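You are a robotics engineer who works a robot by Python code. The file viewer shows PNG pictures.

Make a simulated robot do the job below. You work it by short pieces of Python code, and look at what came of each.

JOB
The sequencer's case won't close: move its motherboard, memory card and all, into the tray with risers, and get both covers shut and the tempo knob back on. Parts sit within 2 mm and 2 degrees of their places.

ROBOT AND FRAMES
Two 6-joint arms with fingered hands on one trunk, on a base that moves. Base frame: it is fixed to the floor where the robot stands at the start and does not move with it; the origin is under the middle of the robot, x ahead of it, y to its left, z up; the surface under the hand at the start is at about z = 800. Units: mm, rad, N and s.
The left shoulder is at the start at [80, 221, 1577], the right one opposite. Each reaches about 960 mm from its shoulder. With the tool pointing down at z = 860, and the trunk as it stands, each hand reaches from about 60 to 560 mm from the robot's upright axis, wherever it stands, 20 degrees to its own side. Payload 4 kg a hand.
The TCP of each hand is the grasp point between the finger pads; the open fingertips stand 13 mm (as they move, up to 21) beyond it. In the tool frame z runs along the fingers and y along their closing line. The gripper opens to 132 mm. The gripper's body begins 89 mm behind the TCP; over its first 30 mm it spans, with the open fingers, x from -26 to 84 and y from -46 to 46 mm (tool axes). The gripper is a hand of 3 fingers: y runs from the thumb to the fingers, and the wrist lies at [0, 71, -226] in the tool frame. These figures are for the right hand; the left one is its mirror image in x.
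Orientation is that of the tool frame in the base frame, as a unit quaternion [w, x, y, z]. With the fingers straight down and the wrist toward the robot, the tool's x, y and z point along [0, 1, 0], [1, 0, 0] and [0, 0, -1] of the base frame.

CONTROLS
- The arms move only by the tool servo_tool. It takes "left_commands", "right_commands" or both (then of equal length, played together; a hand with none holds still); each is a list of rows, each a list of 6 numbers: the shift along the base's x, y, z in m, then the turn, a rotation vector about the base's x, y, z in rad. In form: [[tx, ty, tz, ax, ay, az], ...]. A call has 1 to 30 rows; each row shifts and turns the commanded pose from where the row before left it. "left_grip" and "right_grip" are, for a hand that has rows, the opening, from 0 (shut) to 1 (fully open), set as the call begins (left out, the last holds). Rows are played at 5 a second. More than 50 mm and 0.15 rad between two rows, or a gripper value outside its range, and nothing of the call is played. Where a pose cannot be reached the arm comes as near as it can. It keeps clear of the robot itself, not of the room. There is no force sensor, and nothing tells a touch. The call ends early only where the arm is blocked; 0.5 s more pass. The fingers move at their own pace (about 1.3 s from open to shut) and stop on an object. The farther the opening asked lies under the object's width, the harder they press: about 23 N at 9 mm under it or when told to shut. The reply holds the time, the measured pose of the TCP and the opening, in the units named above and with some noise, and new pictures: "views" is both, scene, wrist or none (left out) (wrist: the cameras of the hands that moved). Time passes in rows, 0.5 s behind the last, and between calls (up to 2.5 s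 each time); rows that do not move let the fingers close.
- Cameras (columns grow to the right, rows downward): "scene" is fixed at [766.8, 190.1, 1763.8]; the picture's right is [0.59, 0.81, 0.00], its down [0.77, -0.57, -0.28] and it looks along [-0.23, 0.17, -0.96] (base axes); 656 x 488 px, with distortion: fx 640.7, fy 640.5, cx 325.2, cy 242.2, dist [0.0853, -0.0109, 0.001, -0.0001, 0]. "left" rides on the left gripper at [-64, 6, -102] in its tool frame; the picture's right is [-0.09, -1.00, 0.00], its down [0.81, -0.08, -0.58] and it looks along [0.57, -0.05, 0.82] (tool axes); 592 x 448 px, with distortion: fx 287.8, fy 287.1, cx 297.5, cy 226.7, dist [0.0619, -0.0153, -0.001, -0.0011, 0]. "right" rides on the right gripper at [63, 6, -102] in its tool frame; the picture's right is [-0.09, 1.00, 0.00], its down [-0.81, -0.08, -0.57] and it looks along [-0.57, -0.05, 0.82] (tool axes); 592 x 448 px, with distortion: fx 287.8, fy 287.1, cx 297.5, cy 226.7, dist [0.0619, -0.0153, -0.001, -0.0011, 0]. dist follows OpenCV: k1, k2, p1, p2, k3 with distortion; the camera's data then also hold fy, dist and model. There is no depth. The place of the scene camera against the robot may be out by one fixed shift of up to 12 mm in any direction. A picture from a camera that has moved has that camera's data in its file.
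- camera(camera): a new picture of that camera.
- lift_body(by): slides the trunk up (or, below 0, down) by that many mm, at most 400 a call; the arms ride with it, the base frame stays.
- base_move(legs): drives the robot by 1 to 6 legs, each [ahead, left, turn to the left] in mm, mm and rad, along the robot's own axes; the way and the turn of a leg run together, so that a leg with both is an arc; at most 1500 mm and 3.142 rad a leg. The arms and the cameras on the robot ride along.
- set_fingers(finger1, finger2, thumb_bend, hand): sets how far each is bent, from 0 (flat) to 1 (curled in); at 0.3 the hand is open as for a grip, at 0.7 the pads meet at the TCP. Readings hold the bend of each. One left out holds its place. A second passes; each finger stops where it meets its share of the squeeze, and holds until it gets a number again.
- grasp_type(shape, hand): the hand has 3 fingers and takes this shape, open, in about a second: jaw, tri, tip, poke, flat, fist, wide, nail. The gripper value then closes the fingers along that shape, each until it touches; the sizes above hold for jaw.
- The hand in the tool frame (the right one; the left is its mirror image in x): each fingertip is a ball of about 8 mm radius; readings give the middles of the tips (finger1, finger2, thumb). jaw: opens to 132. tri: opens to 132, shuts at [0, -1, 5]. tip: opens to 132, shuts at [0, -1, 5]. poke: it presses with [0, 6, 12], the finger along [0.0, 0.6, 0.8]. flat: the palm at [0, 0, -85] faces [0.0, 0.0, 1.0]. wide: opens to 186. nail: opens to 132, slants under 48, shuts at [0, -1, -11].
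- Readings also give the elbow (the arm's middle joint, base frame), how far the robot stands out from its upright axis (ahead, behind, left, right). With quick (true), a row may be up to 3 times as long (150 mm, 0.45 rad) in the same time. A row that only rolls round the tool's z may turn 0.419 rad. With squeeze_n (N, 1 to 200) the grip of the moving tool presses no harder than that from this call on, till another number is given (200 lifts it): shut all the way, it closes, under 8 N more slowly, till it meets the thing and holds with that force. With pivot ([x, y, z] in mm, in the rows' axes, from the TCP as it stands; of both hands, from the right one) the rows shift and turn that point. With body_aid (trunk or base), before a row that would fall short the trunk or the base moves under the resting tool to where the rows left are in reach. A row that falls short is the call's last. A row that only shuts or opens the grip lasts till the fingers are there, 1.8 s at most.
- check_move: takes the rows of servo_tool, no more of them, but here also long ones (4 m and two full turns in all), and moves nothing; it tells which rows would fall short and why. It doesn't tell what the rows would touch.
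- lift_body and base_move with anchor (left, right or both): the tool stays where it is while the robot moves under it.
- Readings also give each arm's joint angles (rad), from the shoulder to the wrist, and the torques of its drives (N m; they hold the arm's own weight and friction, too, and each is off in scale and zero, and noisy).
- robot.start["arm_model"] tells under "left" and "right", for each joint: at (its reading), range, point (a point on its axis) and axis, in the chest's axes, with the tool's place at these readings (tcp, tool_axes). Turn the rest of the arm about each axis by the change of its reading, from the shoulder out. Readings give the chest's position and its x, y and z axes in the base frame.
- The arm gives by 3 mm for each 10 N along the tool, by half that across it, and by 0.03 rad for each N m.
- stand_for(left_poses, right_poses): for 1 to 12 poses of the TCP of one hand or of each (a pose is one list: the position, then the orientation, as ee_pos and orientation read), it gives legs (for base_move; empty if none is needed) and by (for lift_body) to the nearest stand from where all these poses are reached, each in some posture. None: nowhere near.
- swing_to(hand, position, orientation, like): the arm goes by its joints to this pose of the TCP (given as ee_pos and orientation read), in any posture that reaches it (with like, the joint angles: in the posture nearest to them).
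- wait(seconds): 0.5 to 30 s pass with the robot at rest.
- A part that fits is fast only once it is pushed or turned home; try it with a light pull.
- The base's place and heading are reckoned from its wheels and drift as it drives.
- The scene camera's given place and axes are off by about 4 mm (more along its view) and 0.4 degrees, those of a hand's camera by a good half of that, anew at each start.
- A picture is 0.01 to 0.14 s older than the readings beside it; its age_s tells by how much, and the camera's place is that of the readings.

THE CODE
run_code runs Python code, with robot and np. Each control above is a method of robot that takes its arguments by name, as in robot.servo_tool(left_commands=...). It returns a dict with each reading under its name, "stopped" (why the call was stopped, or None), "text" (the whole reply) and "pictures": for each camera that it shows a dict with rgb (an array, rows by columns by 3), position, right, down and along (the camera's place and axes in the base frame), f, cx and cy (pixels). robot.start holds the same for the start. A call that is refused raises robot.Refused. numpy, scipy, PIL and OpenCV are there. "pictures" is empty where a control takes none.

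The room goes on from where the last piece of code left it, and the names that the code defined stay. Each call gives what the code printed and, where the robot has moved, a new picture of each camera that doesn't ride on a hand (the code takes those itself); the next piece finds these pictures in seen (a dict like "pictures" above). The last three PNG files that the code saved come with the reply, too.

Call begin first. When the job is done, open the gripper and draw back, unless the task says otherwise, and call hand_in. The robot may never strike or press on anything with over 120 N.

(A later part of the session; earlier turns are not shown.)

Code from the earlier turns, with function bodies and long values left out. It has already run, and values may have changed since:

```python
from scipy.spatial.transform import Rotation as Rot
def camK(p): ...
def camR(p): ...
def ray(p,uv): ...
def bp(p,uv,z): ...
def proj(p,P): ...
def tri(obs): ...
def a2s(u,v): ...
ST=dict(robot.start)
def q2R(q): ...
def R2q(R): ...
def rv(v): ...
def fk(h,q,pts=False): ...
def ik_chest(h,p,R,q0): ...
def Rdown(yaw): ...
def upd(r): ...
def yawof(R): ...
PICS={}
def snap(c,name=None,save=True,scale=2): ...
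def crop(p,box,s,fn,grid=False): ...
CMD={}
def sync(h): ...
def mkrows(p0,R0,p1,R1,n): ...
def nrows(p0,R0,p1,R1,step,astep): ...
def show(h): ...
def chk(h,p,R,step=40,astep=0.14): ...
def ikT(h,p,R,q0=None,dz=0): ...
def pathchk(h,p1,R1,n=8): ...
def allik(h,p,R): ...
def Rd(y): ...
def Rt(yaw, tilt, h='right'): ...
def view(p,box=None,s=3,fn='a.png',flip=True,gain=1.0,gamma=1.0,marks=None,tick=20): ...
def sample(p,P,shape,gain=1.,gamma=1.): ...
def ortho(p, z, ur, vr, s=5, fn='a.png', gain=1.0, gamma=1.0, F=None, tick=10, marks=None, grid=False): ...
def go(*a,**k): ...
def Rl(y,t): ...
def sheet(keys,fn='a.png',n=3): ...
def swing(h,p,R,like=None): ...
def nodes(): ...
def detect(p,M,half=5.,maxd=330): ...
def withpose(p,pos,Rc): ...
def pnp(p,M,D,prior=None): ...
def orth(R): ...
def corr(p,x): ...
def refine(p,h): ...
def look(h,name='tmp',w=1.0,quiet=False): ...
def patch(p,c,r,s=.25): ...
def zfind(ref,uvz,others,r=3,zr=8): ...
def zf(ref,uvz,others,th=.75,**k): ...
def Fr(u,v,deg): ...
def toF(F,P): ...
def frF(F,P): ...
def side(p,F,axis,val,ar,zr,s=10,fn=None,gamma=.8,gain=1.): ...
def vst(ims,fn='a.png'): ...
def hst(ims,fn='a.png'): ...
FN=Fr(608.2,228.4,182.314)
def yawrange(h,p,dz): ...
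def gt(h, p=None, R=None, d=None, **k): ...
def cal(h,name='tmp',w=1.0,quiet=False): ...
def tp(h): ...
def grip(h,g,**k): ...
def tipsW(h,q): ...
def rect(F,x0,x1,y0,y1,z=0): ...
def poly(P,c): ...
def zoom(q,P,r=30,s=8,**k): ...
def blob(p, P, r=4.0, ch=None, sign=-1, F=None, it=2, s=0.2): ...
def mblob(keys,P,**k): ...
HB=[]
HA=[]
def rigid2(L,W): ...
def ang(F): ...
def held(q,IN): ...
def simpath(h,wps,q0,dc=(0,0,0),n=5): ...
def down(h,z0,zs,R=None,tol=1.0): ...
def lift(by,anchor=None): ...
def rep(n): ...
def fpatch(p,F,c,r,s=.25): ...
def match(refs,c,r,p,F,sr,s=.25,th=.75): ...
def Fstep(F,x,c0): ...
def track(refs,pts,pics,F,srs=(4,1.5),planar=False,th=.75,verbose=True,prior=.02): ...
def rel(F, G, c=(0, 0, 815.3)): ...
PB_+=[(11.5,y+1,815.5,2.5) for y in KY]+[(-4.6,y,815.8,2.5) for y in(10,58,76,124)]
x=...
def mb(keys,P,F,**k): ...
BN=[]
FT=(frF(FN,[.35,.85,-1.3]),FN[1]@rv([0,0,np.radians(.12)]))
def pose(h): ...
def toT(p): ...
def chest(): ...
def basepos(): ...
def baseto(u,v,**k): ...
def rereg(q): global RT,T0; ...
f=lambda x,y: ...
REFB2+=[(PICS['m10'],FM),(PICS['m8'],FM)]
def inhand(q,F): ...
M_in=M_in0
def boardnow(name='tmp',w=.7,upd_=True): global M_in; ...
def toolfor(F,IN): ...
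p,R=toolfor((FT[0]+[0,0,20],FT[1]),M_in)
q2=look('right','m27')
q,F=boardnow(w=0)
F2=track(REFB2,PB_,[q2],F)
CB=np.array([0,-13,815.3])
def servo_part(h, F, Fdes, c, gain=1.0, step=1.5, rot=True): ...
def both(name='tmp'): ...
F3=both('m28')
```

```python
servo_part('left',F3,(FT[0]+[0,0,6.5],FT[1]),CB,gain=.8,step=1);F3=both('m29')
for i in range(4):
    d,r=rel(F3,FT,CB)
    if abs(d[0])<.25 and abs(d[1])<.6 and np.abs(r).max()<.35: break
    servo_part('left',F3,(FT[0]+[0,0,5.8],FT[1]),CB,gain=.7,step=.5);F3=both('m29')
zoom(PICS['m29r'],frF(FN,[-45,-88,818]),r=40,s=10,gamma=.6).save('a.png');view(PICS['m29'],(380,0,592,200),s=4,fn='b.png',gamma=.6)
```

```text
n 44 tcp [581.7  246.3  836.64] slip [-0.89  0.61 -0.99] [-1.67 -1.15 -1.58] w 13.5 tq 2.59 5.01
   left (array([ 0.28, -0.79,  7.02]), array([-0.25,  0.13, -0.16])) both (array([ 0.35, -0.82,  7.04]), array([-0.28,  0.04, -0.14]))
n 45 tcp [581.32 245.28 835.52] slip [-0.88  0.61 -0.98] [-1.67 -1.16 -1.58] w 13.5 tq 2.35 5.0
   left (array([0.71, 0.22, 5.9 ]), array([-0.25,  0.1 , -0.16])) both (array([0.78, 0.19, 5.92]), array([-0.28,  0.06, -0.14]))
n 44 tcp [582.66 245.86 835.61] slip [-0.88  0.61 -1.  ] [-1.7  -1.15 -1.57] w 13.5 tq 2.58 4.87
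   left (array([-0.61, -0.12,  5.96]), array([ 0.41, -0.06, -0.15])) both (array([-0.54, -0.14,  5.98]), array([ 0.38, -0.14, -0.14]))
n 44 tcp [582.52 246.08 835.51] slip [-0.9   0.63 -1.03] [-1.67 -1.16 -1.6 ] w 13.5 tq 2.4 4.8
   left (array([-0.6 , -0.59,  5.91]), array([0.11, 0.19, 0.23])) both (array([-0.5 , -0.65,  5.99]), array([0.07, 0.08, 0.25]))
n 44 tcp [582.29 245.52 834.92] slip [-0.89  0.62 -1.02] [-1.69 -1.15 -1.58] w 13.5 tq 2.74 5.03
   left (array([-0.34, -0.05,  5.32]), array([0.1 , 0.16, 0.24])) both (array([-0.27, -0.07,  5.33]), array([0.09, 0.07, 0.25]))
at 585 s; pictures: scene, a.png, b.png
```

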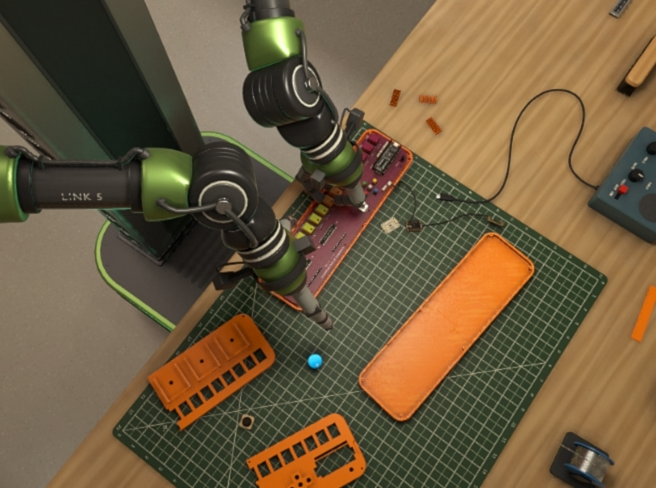

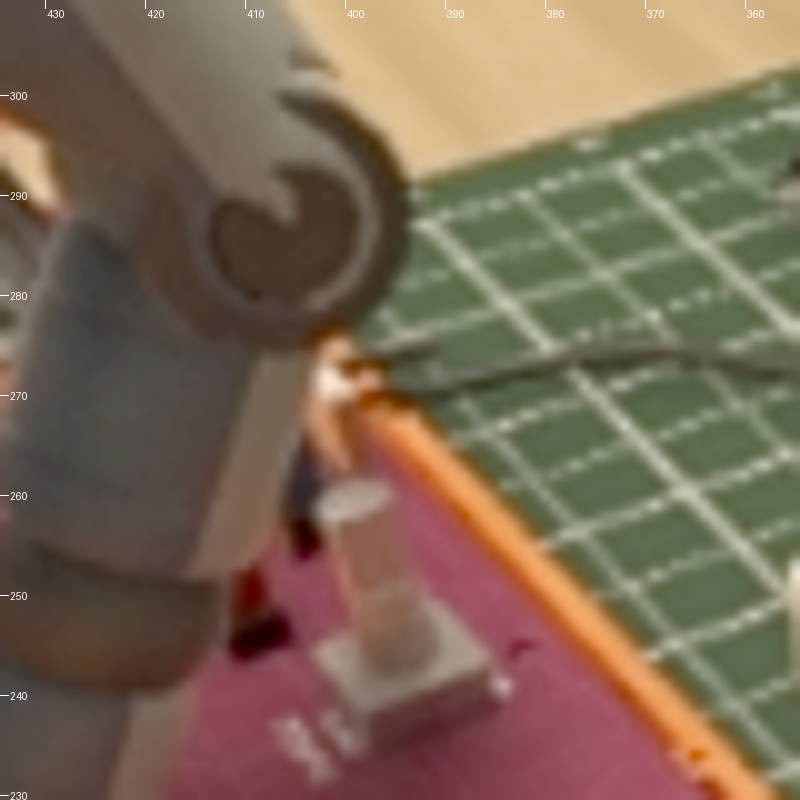

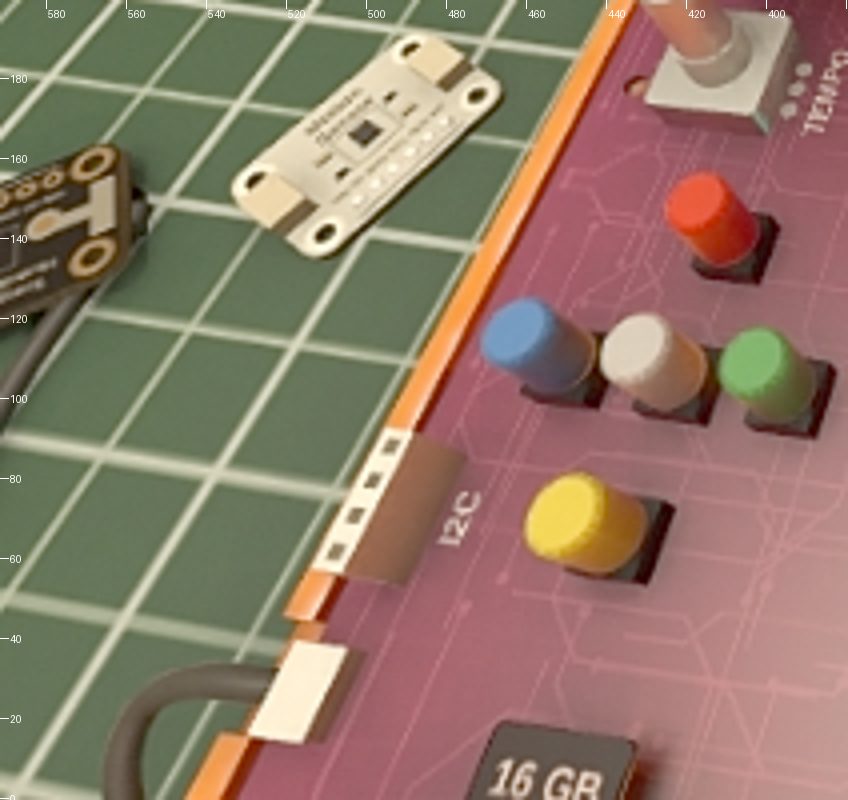

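```python
go('left',d=FT[1]@[.2,0,-1.8],step=.6,quiet=True,check=False);F3=both('m30')
```

```text
n 42 tcp [582.04 245.98 833.63] slip [-0.91  0.63 -1.05] [-1.84 -1.02 -1.66] w 13.5 tq 2.68 4.87
   left (array([-0.15, -0.5 ,  4.04]), array([-0.06,  0.31,  0.16])) both (array([-0.05, -0.57,  4.13]), array([-0.1 ,  0.24,  0.18]))
at 586 s; pictures: scene
```

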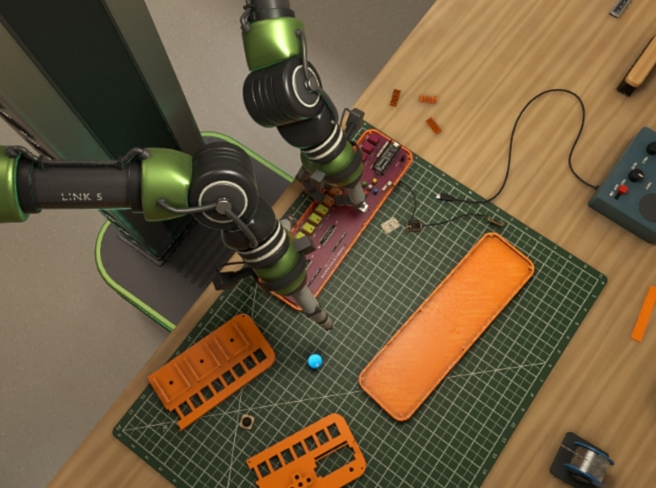

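```python
for i in range(4):
    z0=rel(F3,FT,CB)[0][2]
    go('left',d=FT[1]@[0,.15,-1.3],step=.6,quiet=True,check=False);F3=both('m31')
    d,r=rel(F3,FT,CB)
    if d[2]<.35 or np.abs(r).max()>1 or ST['left_joint torques'][3]<4.1: break
```

```text
n 42 tcp [582.4  245.61 832.35] slip [-0.91  0.63 -1.06] [-1.85 -1.02 -1.65] w 13.5 tq 2.64 4.95
   left (array([-0.49, -0.11,  2.77]), array([-0.06,  0.33,  0.16])) both (array([-0.4 , -0.17,  2.83]), array([-0.1 ,  0.24,  0.19]))
n 41 tcp [581.37 245.31 831.19] slip [-0.92  0.63 -1.08] [-1.86 -0.95 -1.64] w 13.5 tq 2.31 4.83
   left (array([0.54, 0.14, 1.6 ]), array([-0.08,  0.36,  0.17])) both (array([0.57, 0.15, 1.56]), array([-0.08,  0.29,  0.19]))
n 39 tcp [582.08 245.22 829.31] slip [-0.85  0.67 -0.66] [-1.78 -1.15 -1.66] w 13.5 tq 1.94 4.6
   left (array([-0.07,  0.29,  0.07]), array([0.  , 0.18, 0.16])) both (array([-0.01,  0.29,  0.04]), array([-0.01,  0.05,  0.18]))
at 591 s; pictures: scene
```

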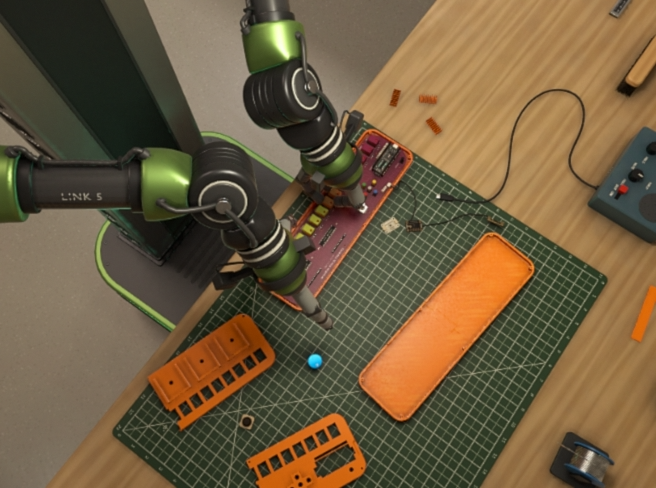

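```python
grip('left',0,squeeze_n=3)
F3=both('m32')
r=upd(robot.set_fingers(finger1=.647,finger2=.647,thumb_bend=.63,hand='left'));print(ST['left_fingertips'],ST['left_bend'])
F3=both('m32')
go('left',d=[0,0,3],step=1,quiet=True,check=False)
F3=both('m32')
```

```text
left w 13.3 [[-12.2, 13.9, 4.6], [12.1, 13.8, 4.7], [0.6, -14.9, 4.2]] [0.67, 0.66, 0.66] t 591.7
n 38 tcp [582.13 245.22 829.4 ] slip [-1.17  0.62 -0.78] [-1.77 -1.2  -1.55] w 14.4 tq 2.01 4.29
   left (array([-0.44,  0.2 ,  0.04]), array([-0.  ,  0.17,  0.26])) both (array([-0.39,  0.18,  0.03]), array([-0.01,  0.09,  0.27]))
[[-11.8, 15.3, 4.2], [12.2, 16.2, 4.6], [-0.1, -19.4, 3.2]] [0.66, 0.65, 0.63]
n 37 tcp [582.29 245.31 829.31] slip [-1.03  0.68 -0.63] [-1.81 -1.14 -1.6 ] w 21.1 tq 1.31 4.15
   left (array([-0.46,  0.19,  0.1 ]), array([-0.03,  0.18,  0.24])) both (array([-0.42,  0.2 ,  0.06]), array([-0.01,  0.11,  0.25]))
n 39 tcp [581.6  245.1  831.88] slip [-1.72  0.44 -3.3 ] [-1.81 -1.15 -1.58] w 24.1 tq 2.33 4.73
   left (array([-0.51,  0.19,  0.02]), array([-0.01,  0.19,  0.23])) both (array([-0.44,  0.17,  0.01]), array([-0.01,  0.07,  0.25]))
at 596 s; pictures: scene
```

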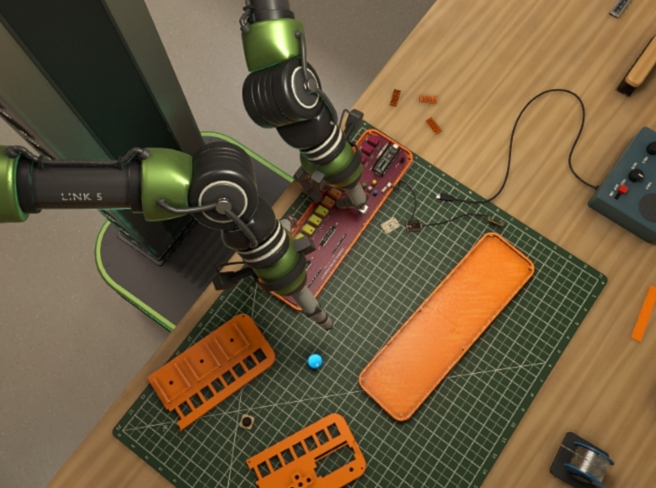

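```python
go('left',d=[0,0,9],step=1.5,quiet=True,check=False)
go('left',d=[0,0,40],step=10,quiet=True,grip=1)
go('right',[640,60,930],Rt(150,5),quiet=True)
for i,(p,R) in enumerate([([615,300,890],Rl(190,-15)),([610,200,900],Rl(200,-12)),([650,320,870],Rl(140,15))]):
    try:
        gt('left',p,R,quiet=True); look('left','p%d'%i)
    except Exception as e: print(i,str(e)[:200])
gt('left',[640,420,940],Rl(195,0),quiet=True)
FB1=track(REFB2,PB_,[PICS[k] for k in('p0','p1')],FT);print(rel(FB1,FT,CB))
BT=[mb(['p0','p1'],b,FN,r=1.9,ch=(.5,.5,0))[0] for b in BN];print([None if t is None else np.round(t-b,2)[:2] for t,b in zip(BT,BN)])
vst([ortho(PICS['p0'],814,(-75,55),(-165,100),s=6,fn=None,F=FN,gamma=.7),ortho(PICS['p1'],814,(-55,55),(-100,165),s=6,fn=None,F=FN,gamma=.7)])
if 'p2' in PICS: zoom(PICS['p2'],frF(FN,[-50,-90,815]),r=70,s=6,gamma=.7).save('b.png')
```

```text
left pos [582.63 245.85 842.4 ] yaw -175.1 z [ 0.02 -0.03 -1.  ] w 24.1 q [-0.799, -0.382, 0.0, 1.625, -0.702, -0.838, -1.904]
  err [-0.41  2.76  1.3 ]
right pos [635.38  60.01 930.8 ] yaw 150.1 z [ 0.04  0.07 -1.  ] w 130.7 q [-0.564, -0.384, 0.0, 1.902, -0.635, -1.185, -1.847]
  err [-4.62  0.01  0.8 ]
left pos [614.32 301.85 891.5 ] yaw -169.9 z [-0.05  0.26 -0.97] w 130.3 q [-0.702, -0.307, 0.0, 1.703, -0.731, -1.155, -2.171]
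  err [-0.26  2.95  2.03]
p0 n 169 tcp read [614.16 301.69 891.6 ] vis [615.03 302.02 890.73] yaw -169.94/-169.98 w 130.3
1 left hand would fall short: row 3 (row 3: the arm would meet the other arm; short by 22.0 mm and 0.035 rad; the last pose is in reach with the trunk moved by -150.0 mm; with body_aid the robot looks f
2 left hand would fall short: row 5, 6, 7, 8, 9 (row 5: joint 6 at its end (1 is at the shoulder); short by 5.0 mm and 0.087 rad; another posture of the arm reaches the last pose; with body_aid the robo
left pos [640.79 421.58 940.5 ] yaw -165.2 z [ 0.01  0.   -1.  ] w 130.3 q [0.038, -0.442, 0.0, 1.967, -0.164, -0.838, -2.892]
  err [1.21 2.68 1.03]
Traceback (most recent call last):
  File "code102", line 10, in <module>
    FB1=track(REFB2,PB_,[PICS[k] for k in('p0','p1')],FT);print(rel(FB1,FT,CB))
                         ~~~~^^^
KeyError: 'p1'
at 604 s; pictures: scene
```

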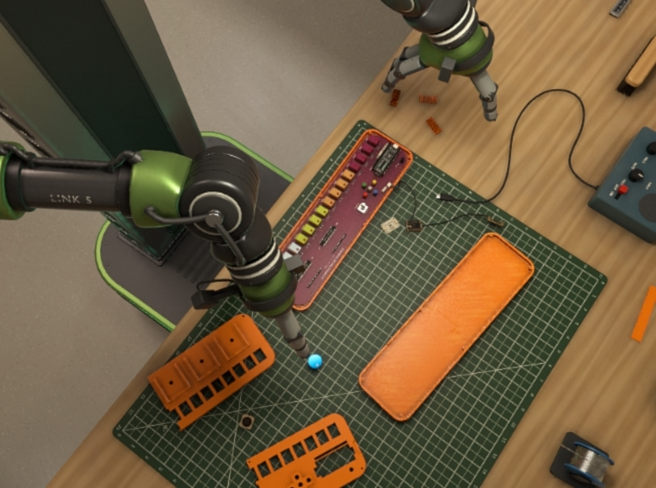

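```python
print(HA,HB,BN); print(sorted(PICS.keys()))
view(PICS['p0'],s=3,fn='a.png')
```

```text
[array([ -37.77, -147.29,  824.41]), array([ 41.39, -13.65, 824.11]), array([-42.67, -13.08, 825.16])] [array([-18.32,  11.36, 824.93]), array([-18.23,  62.49, 824.95]), array([-18.12, 113.89, 825.02]), array([-38.42, 147.15, 826.14])] [array([-42.3 , -12.65, 816.2 ]), array([ 41.46, -13.21, 816.2 ]), array([ -37.57, -146.89,  816.2 ]), array([  37.49, -147.21,  816.2 ]), array([-37.63, 147.66, 816.2 ]), array([ 38.21, 147.03, 816.2 ])]
['a0', 'a1', 'a10', 'a11', 'a12', 'a13', 'a14', 'a2', 'a3', 'a4', 'a5', 'a6', 'a7', 'a8', 'a9', 'b0', 'b1', 'b2', 'b3', 'b4', 'b5', 'b6', 'b7', 'c0', 'c1', 'c3', 'c5', 'c6', 'c7', 'c8', 'c9', 'd0', 'd1', 'd2', 'd3', 'd4', 'd5', 'd6', 'd7', 'e0', 'e1', 'f0', 'f1', 'f2', 'f3', 'g0', 'g1', 'g2', 'g3', 'g4', 'g5', 'g6', 'g7', 'g8', 'g9', 'h0', 'h1', 'h2', 'h3', 'h4', 'h5', 'k0', 'k1', 'k2', 'k3', 'k4_0', 'k4_1', 'k4_2', 'k5', 'k6', 'k7', 'k8', 'k9', 'l0', 'm0', 'm1', 'm10', 'm11', 'm12', 'm13', 'm14', 'm15', 'm16', 'm17', 'm18', 'm19', 'm2', 'm20', 'm21', 'm22', 'm23', 'm24', 'm25', 'm26', 'm27', 'm28', 'm28r', 'm29', 'm29r', 'm3', 'm30', 'm30r', 'm31', 'm31r', 'm32', 'm32r', 'm4', 'm5', 'm6', 'm7', 'm8', 'm9', 'n0', 'n1', 'n2', 'n3', 'p0', 'r0', 'r1', 'r2', 'r3', 'r4', 'r5', 'r6', 'r7', 'r8', 'tmp', 'x0', 'x1']
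at 604 s; pictures: a.png
```

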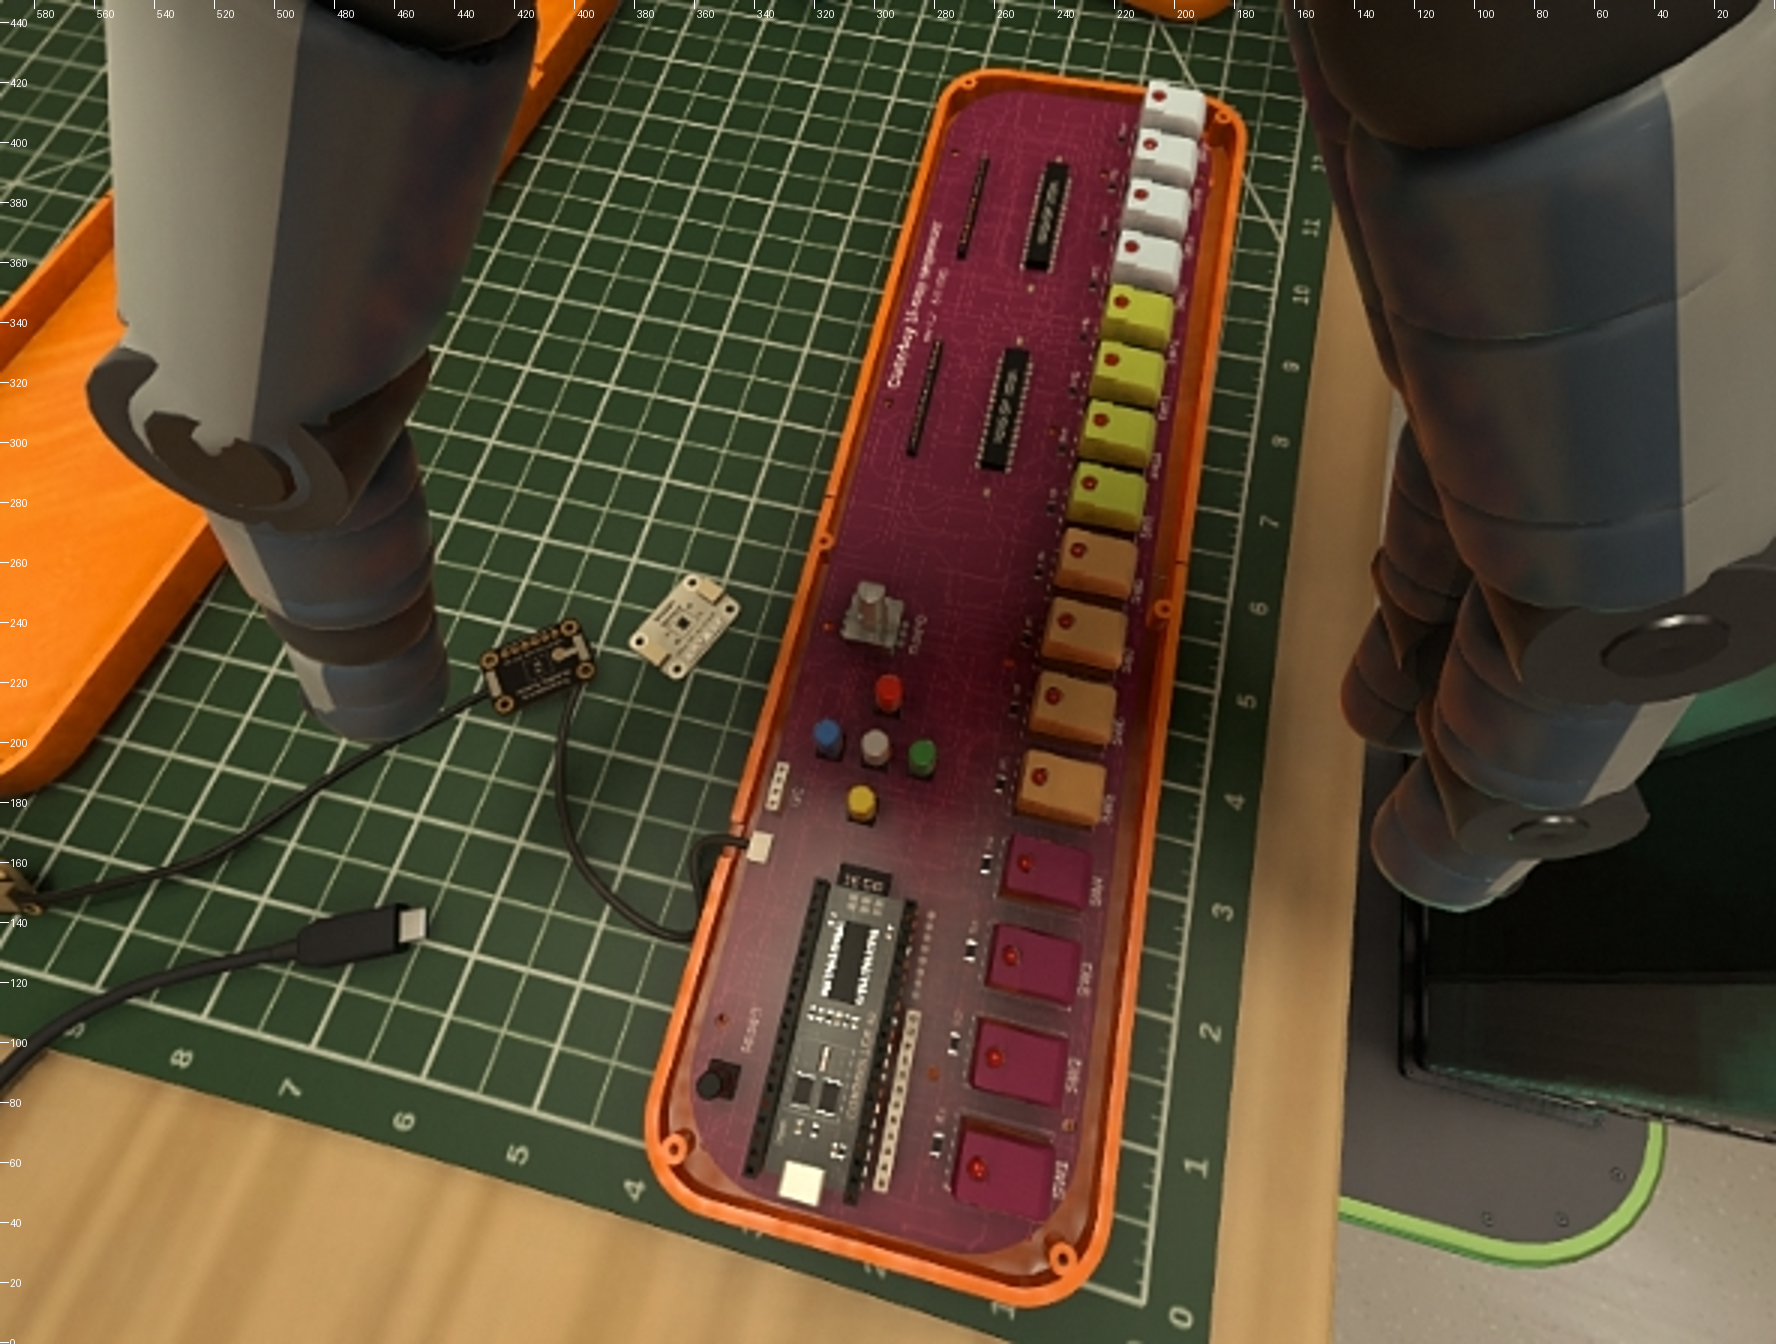

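```python
print(pose('left')[0],pose('right')[0],CMD['left'][0],CMD['right'][0], ST['left_joint angles'],ST['right_joint angles'],chest()[0])
sc=snap('scene')
view(sc,s=3,fn='b.png',flip=False)
q=cal('left','p1')
F=track(REFB2,PB_,[PICS['p0'],PICS['p1']],FT)
print(rel(F,FT))
for b in BN:
    print(b, [None if (x:=blob(PICS[k],b,r=2.8,F=FN)) is None else np.round(x-b,2) for k in('p0','p1')])
view(q,s=3,fn='a.png')
```

```text
[640.79 421.58 940.5 ] [636.76  60.41 932.1 ] [639.58 418.9  939.47] [640.  60. 930.] [0.038, -0.442, 0.0, 1.967, -0.164, -0.838, -2.892] [-0.569, -0.384, 0.0, 1.902, -0.639, -1.189, -1.841] [ 286.13  164.91 1574.3 ]
p1 n 60 tcp read [640.58 421.23 940.1 ] vis [639.31 422.83 939.76] yaw -165.24/-165.20 w 130.3
   off [ 0.27 -3.92 -0.29] [0.03 0.09 0.08]
track n [57, 56] inl 110 med 0.17
(array([-0.63,  0.22, -0.03]), array([-0.02,  0.16,  0.29]))
[-42.3  -12.65 816.2 ] [array([ 1.81, -1.58,  0.  ]), array([ 2.07, -3.3 ,  0.  ])]
[ 41.46 -13.21 816.2 ] [array([-0.89, -2.01,  0.  ]), array([-1.09, -2.7 ,  0.  ])]
[ -37.57 -146.89  816.2 ] [array([ 1.46, -0.44,  0.  ]), array([ 1.83, -0.41,  0.  ])]
[  37.49 -147.21  816.2 ] [array([-1.31, -0.65,  0.  ]), array([-1.54, -0.66,  0.  ])]
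[-37.63 147.66 816.2 ] [array([ 2.13, -1.59,  0.  ]), array([ 2.84, -2.19,  0.  ])]
[ 38.21 147.03 816.2 ] [array([-2.86, -0.82,  0.  ]), array([-3.24, -1.31,  0.  ])]
at 605 s; pictures: scene, b.png, a.png
```

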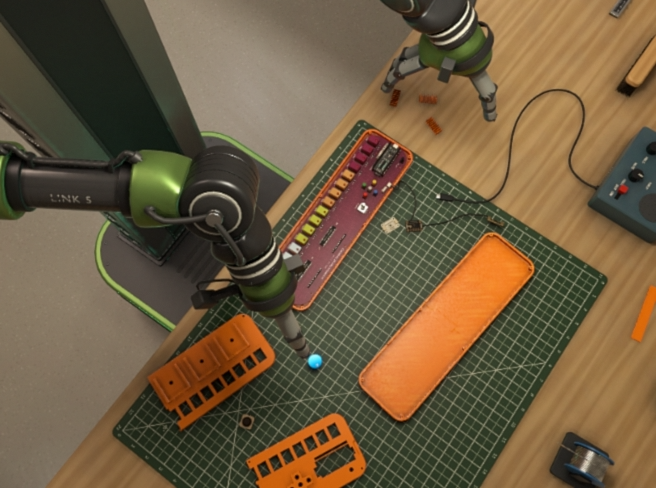

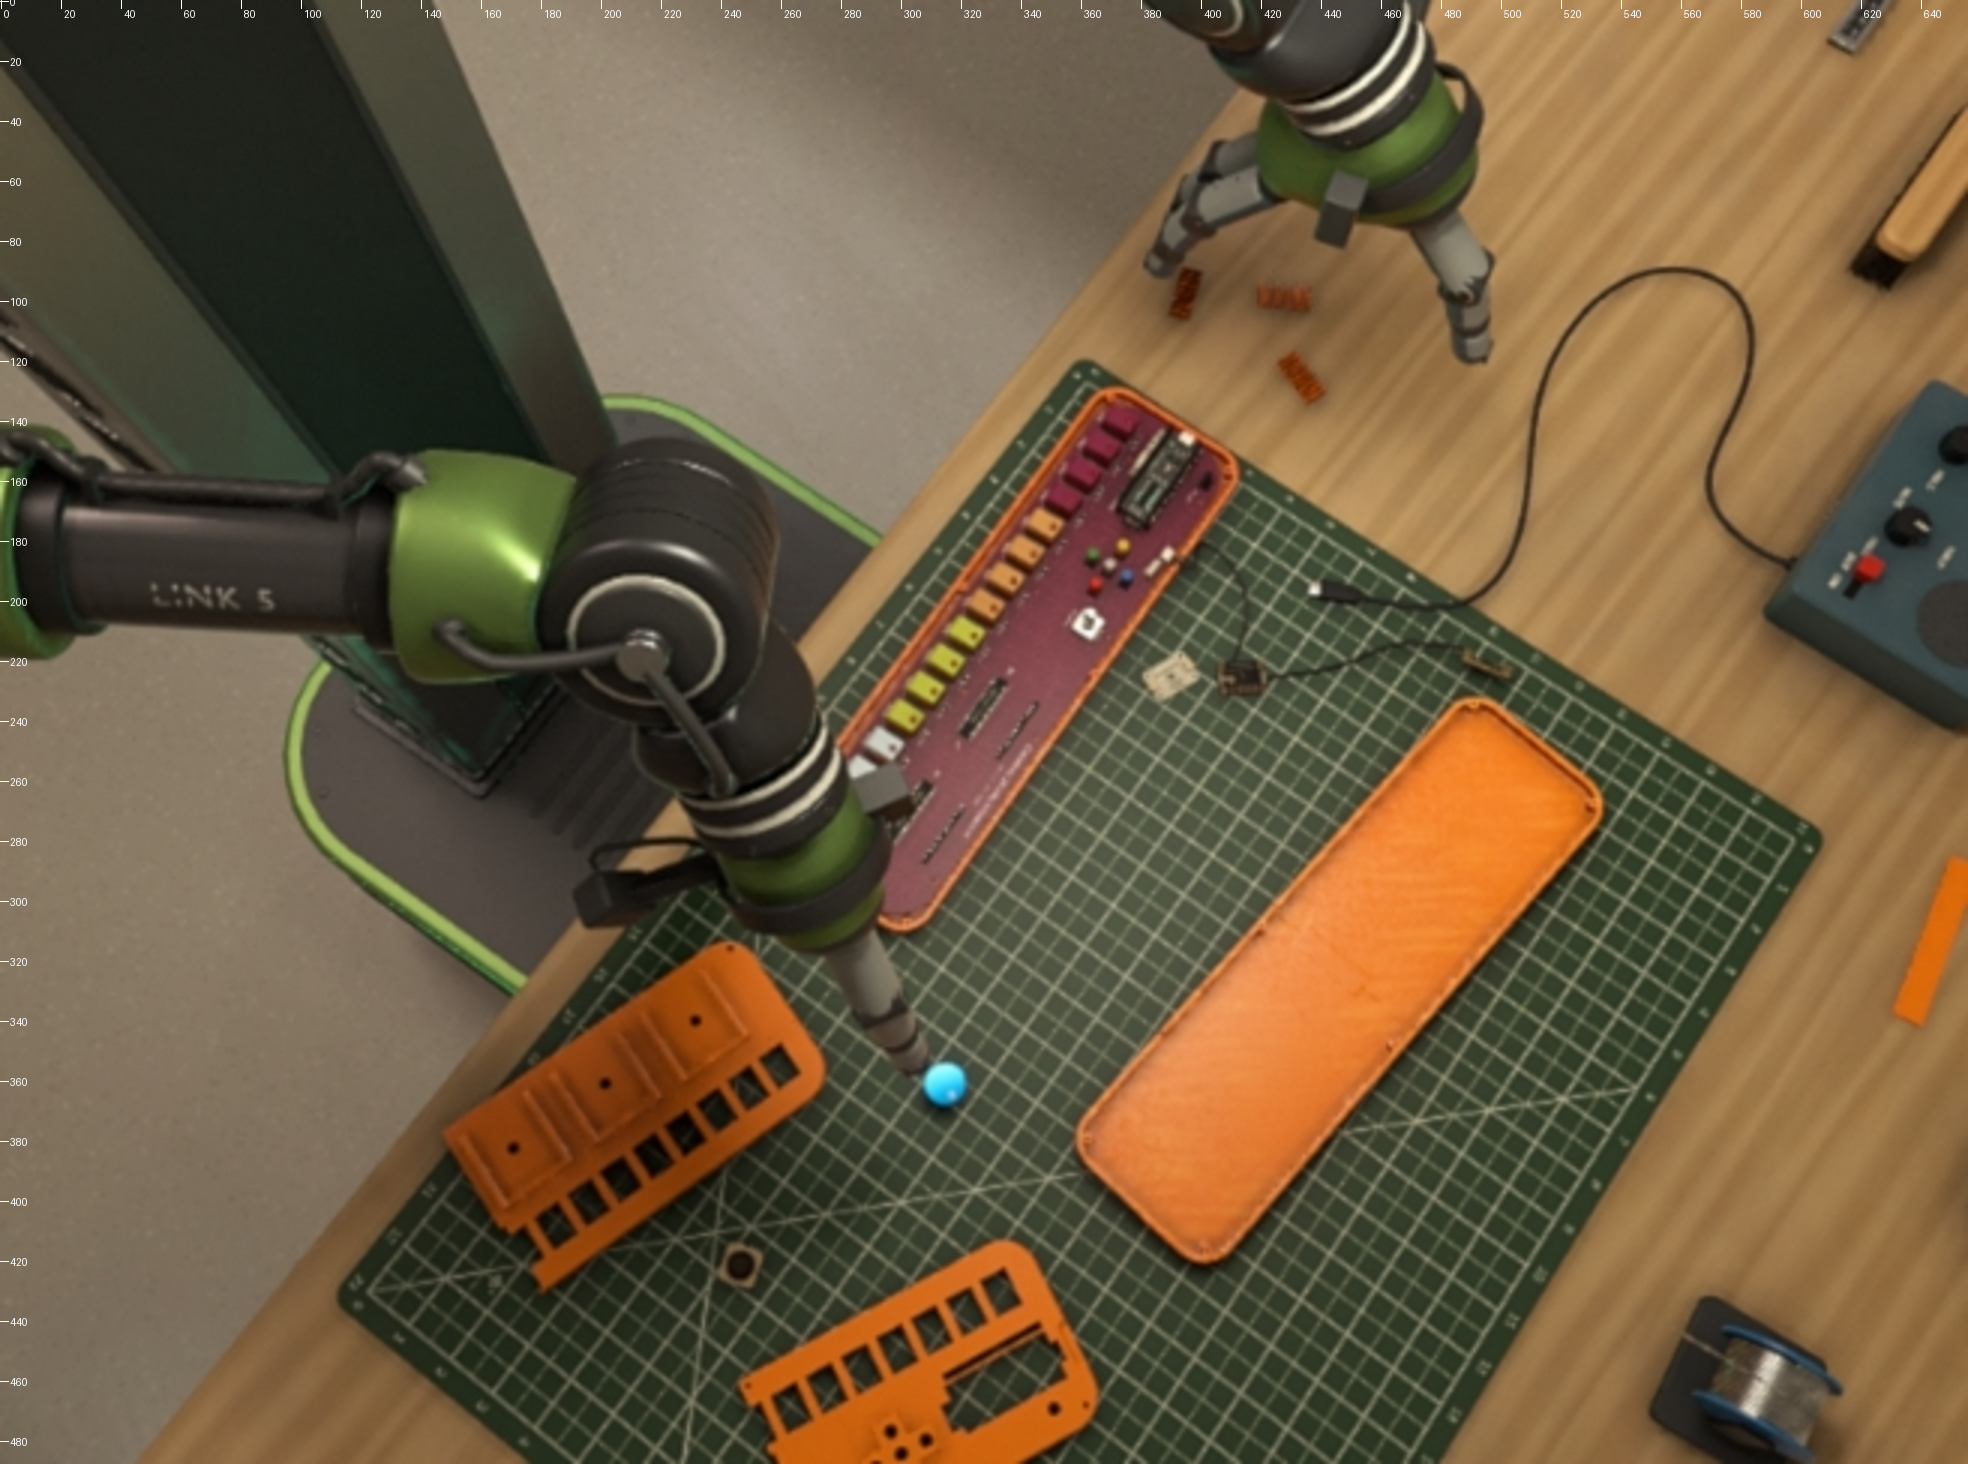

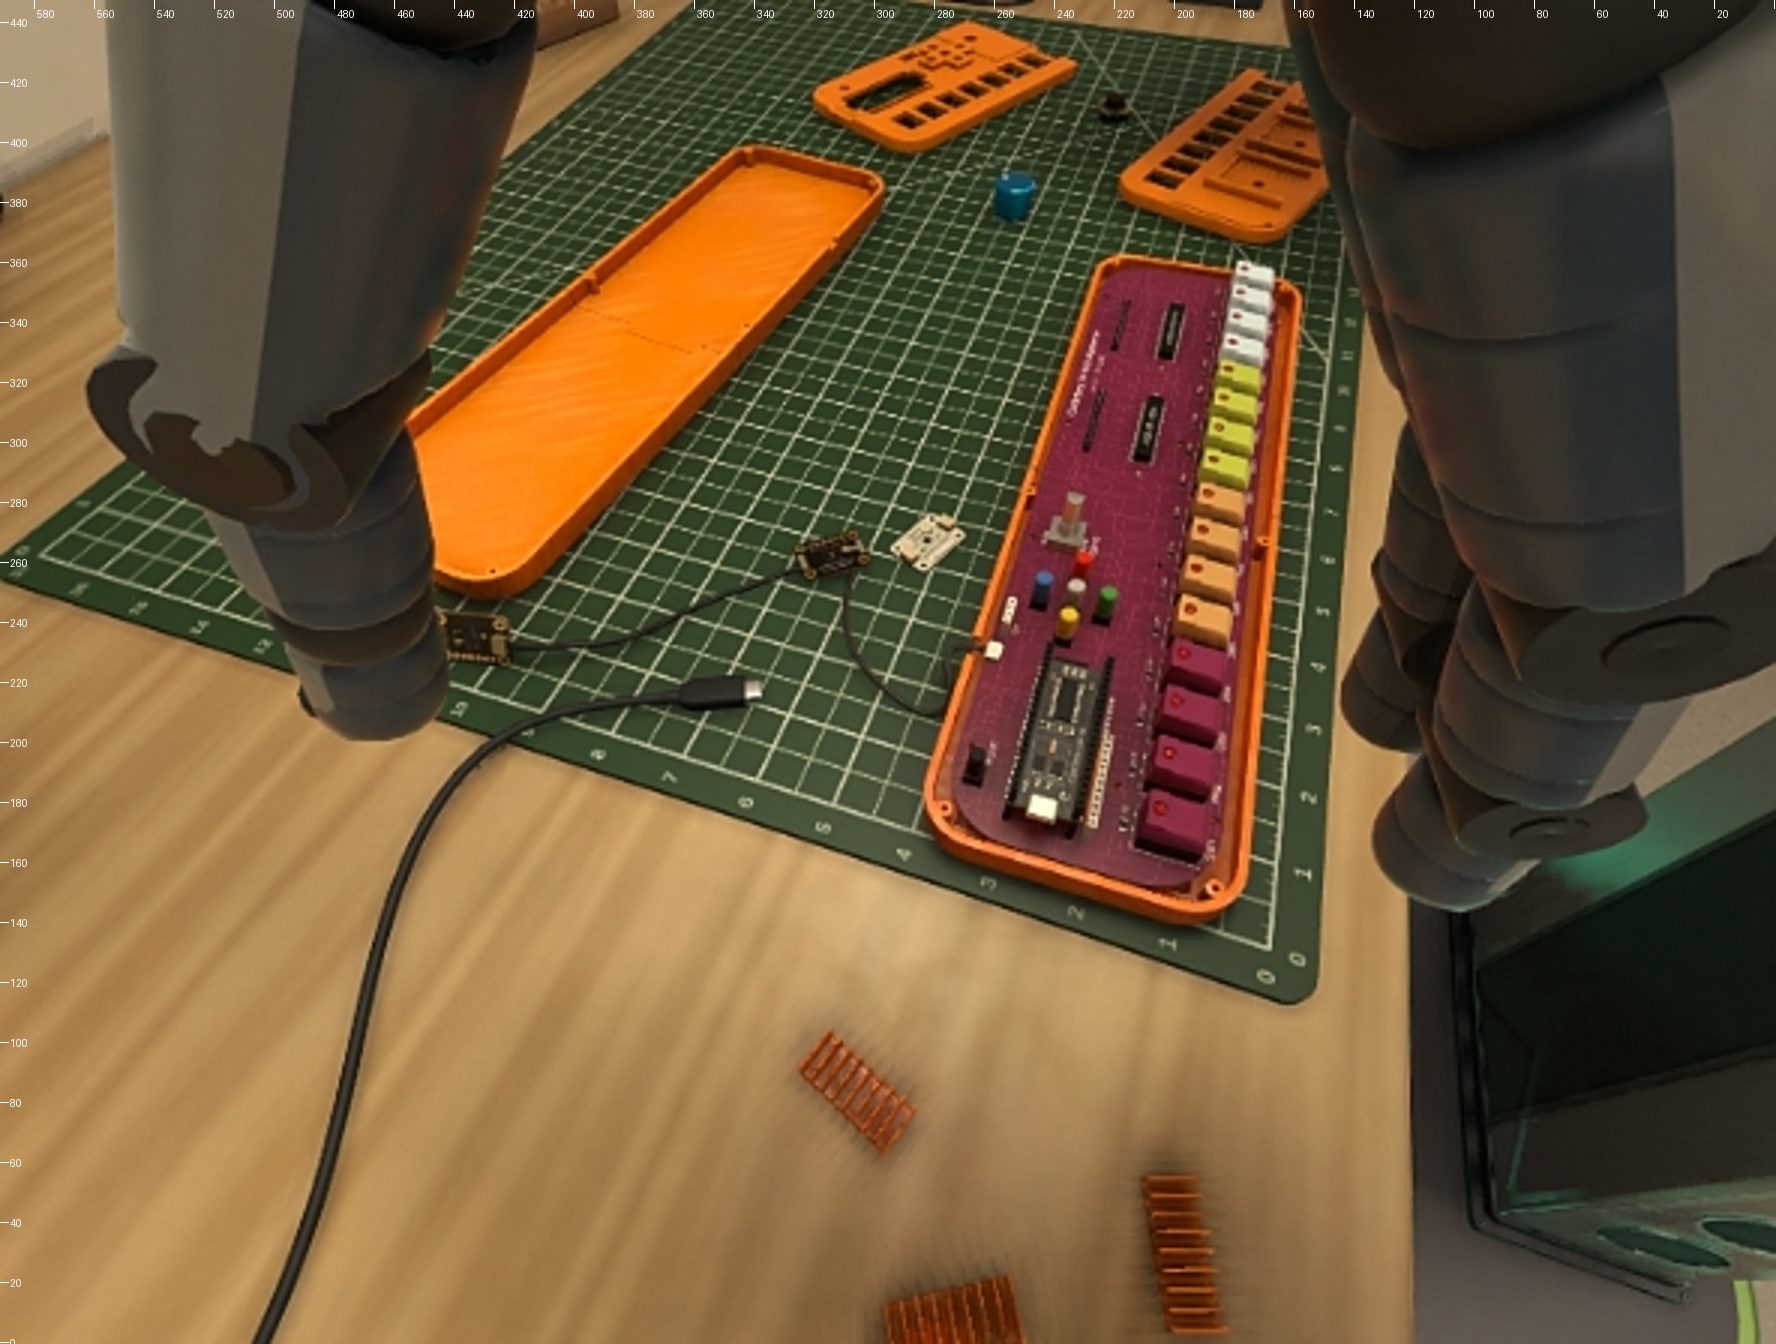

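```python
s0=robot.start['pictures']['scene']
view(s0,s=3,fn='b.png',flip=False)
ims=[ortho(PICS[k],816.2,(-55,55),(-165,165),s=5.5,fn=None,F=FN,marks=[b[:2] for b in BN]) for k in('p0','p1')]
vst(ims,'a.png')
```

```text
at 605 s; pictures: b.png, a.png
```

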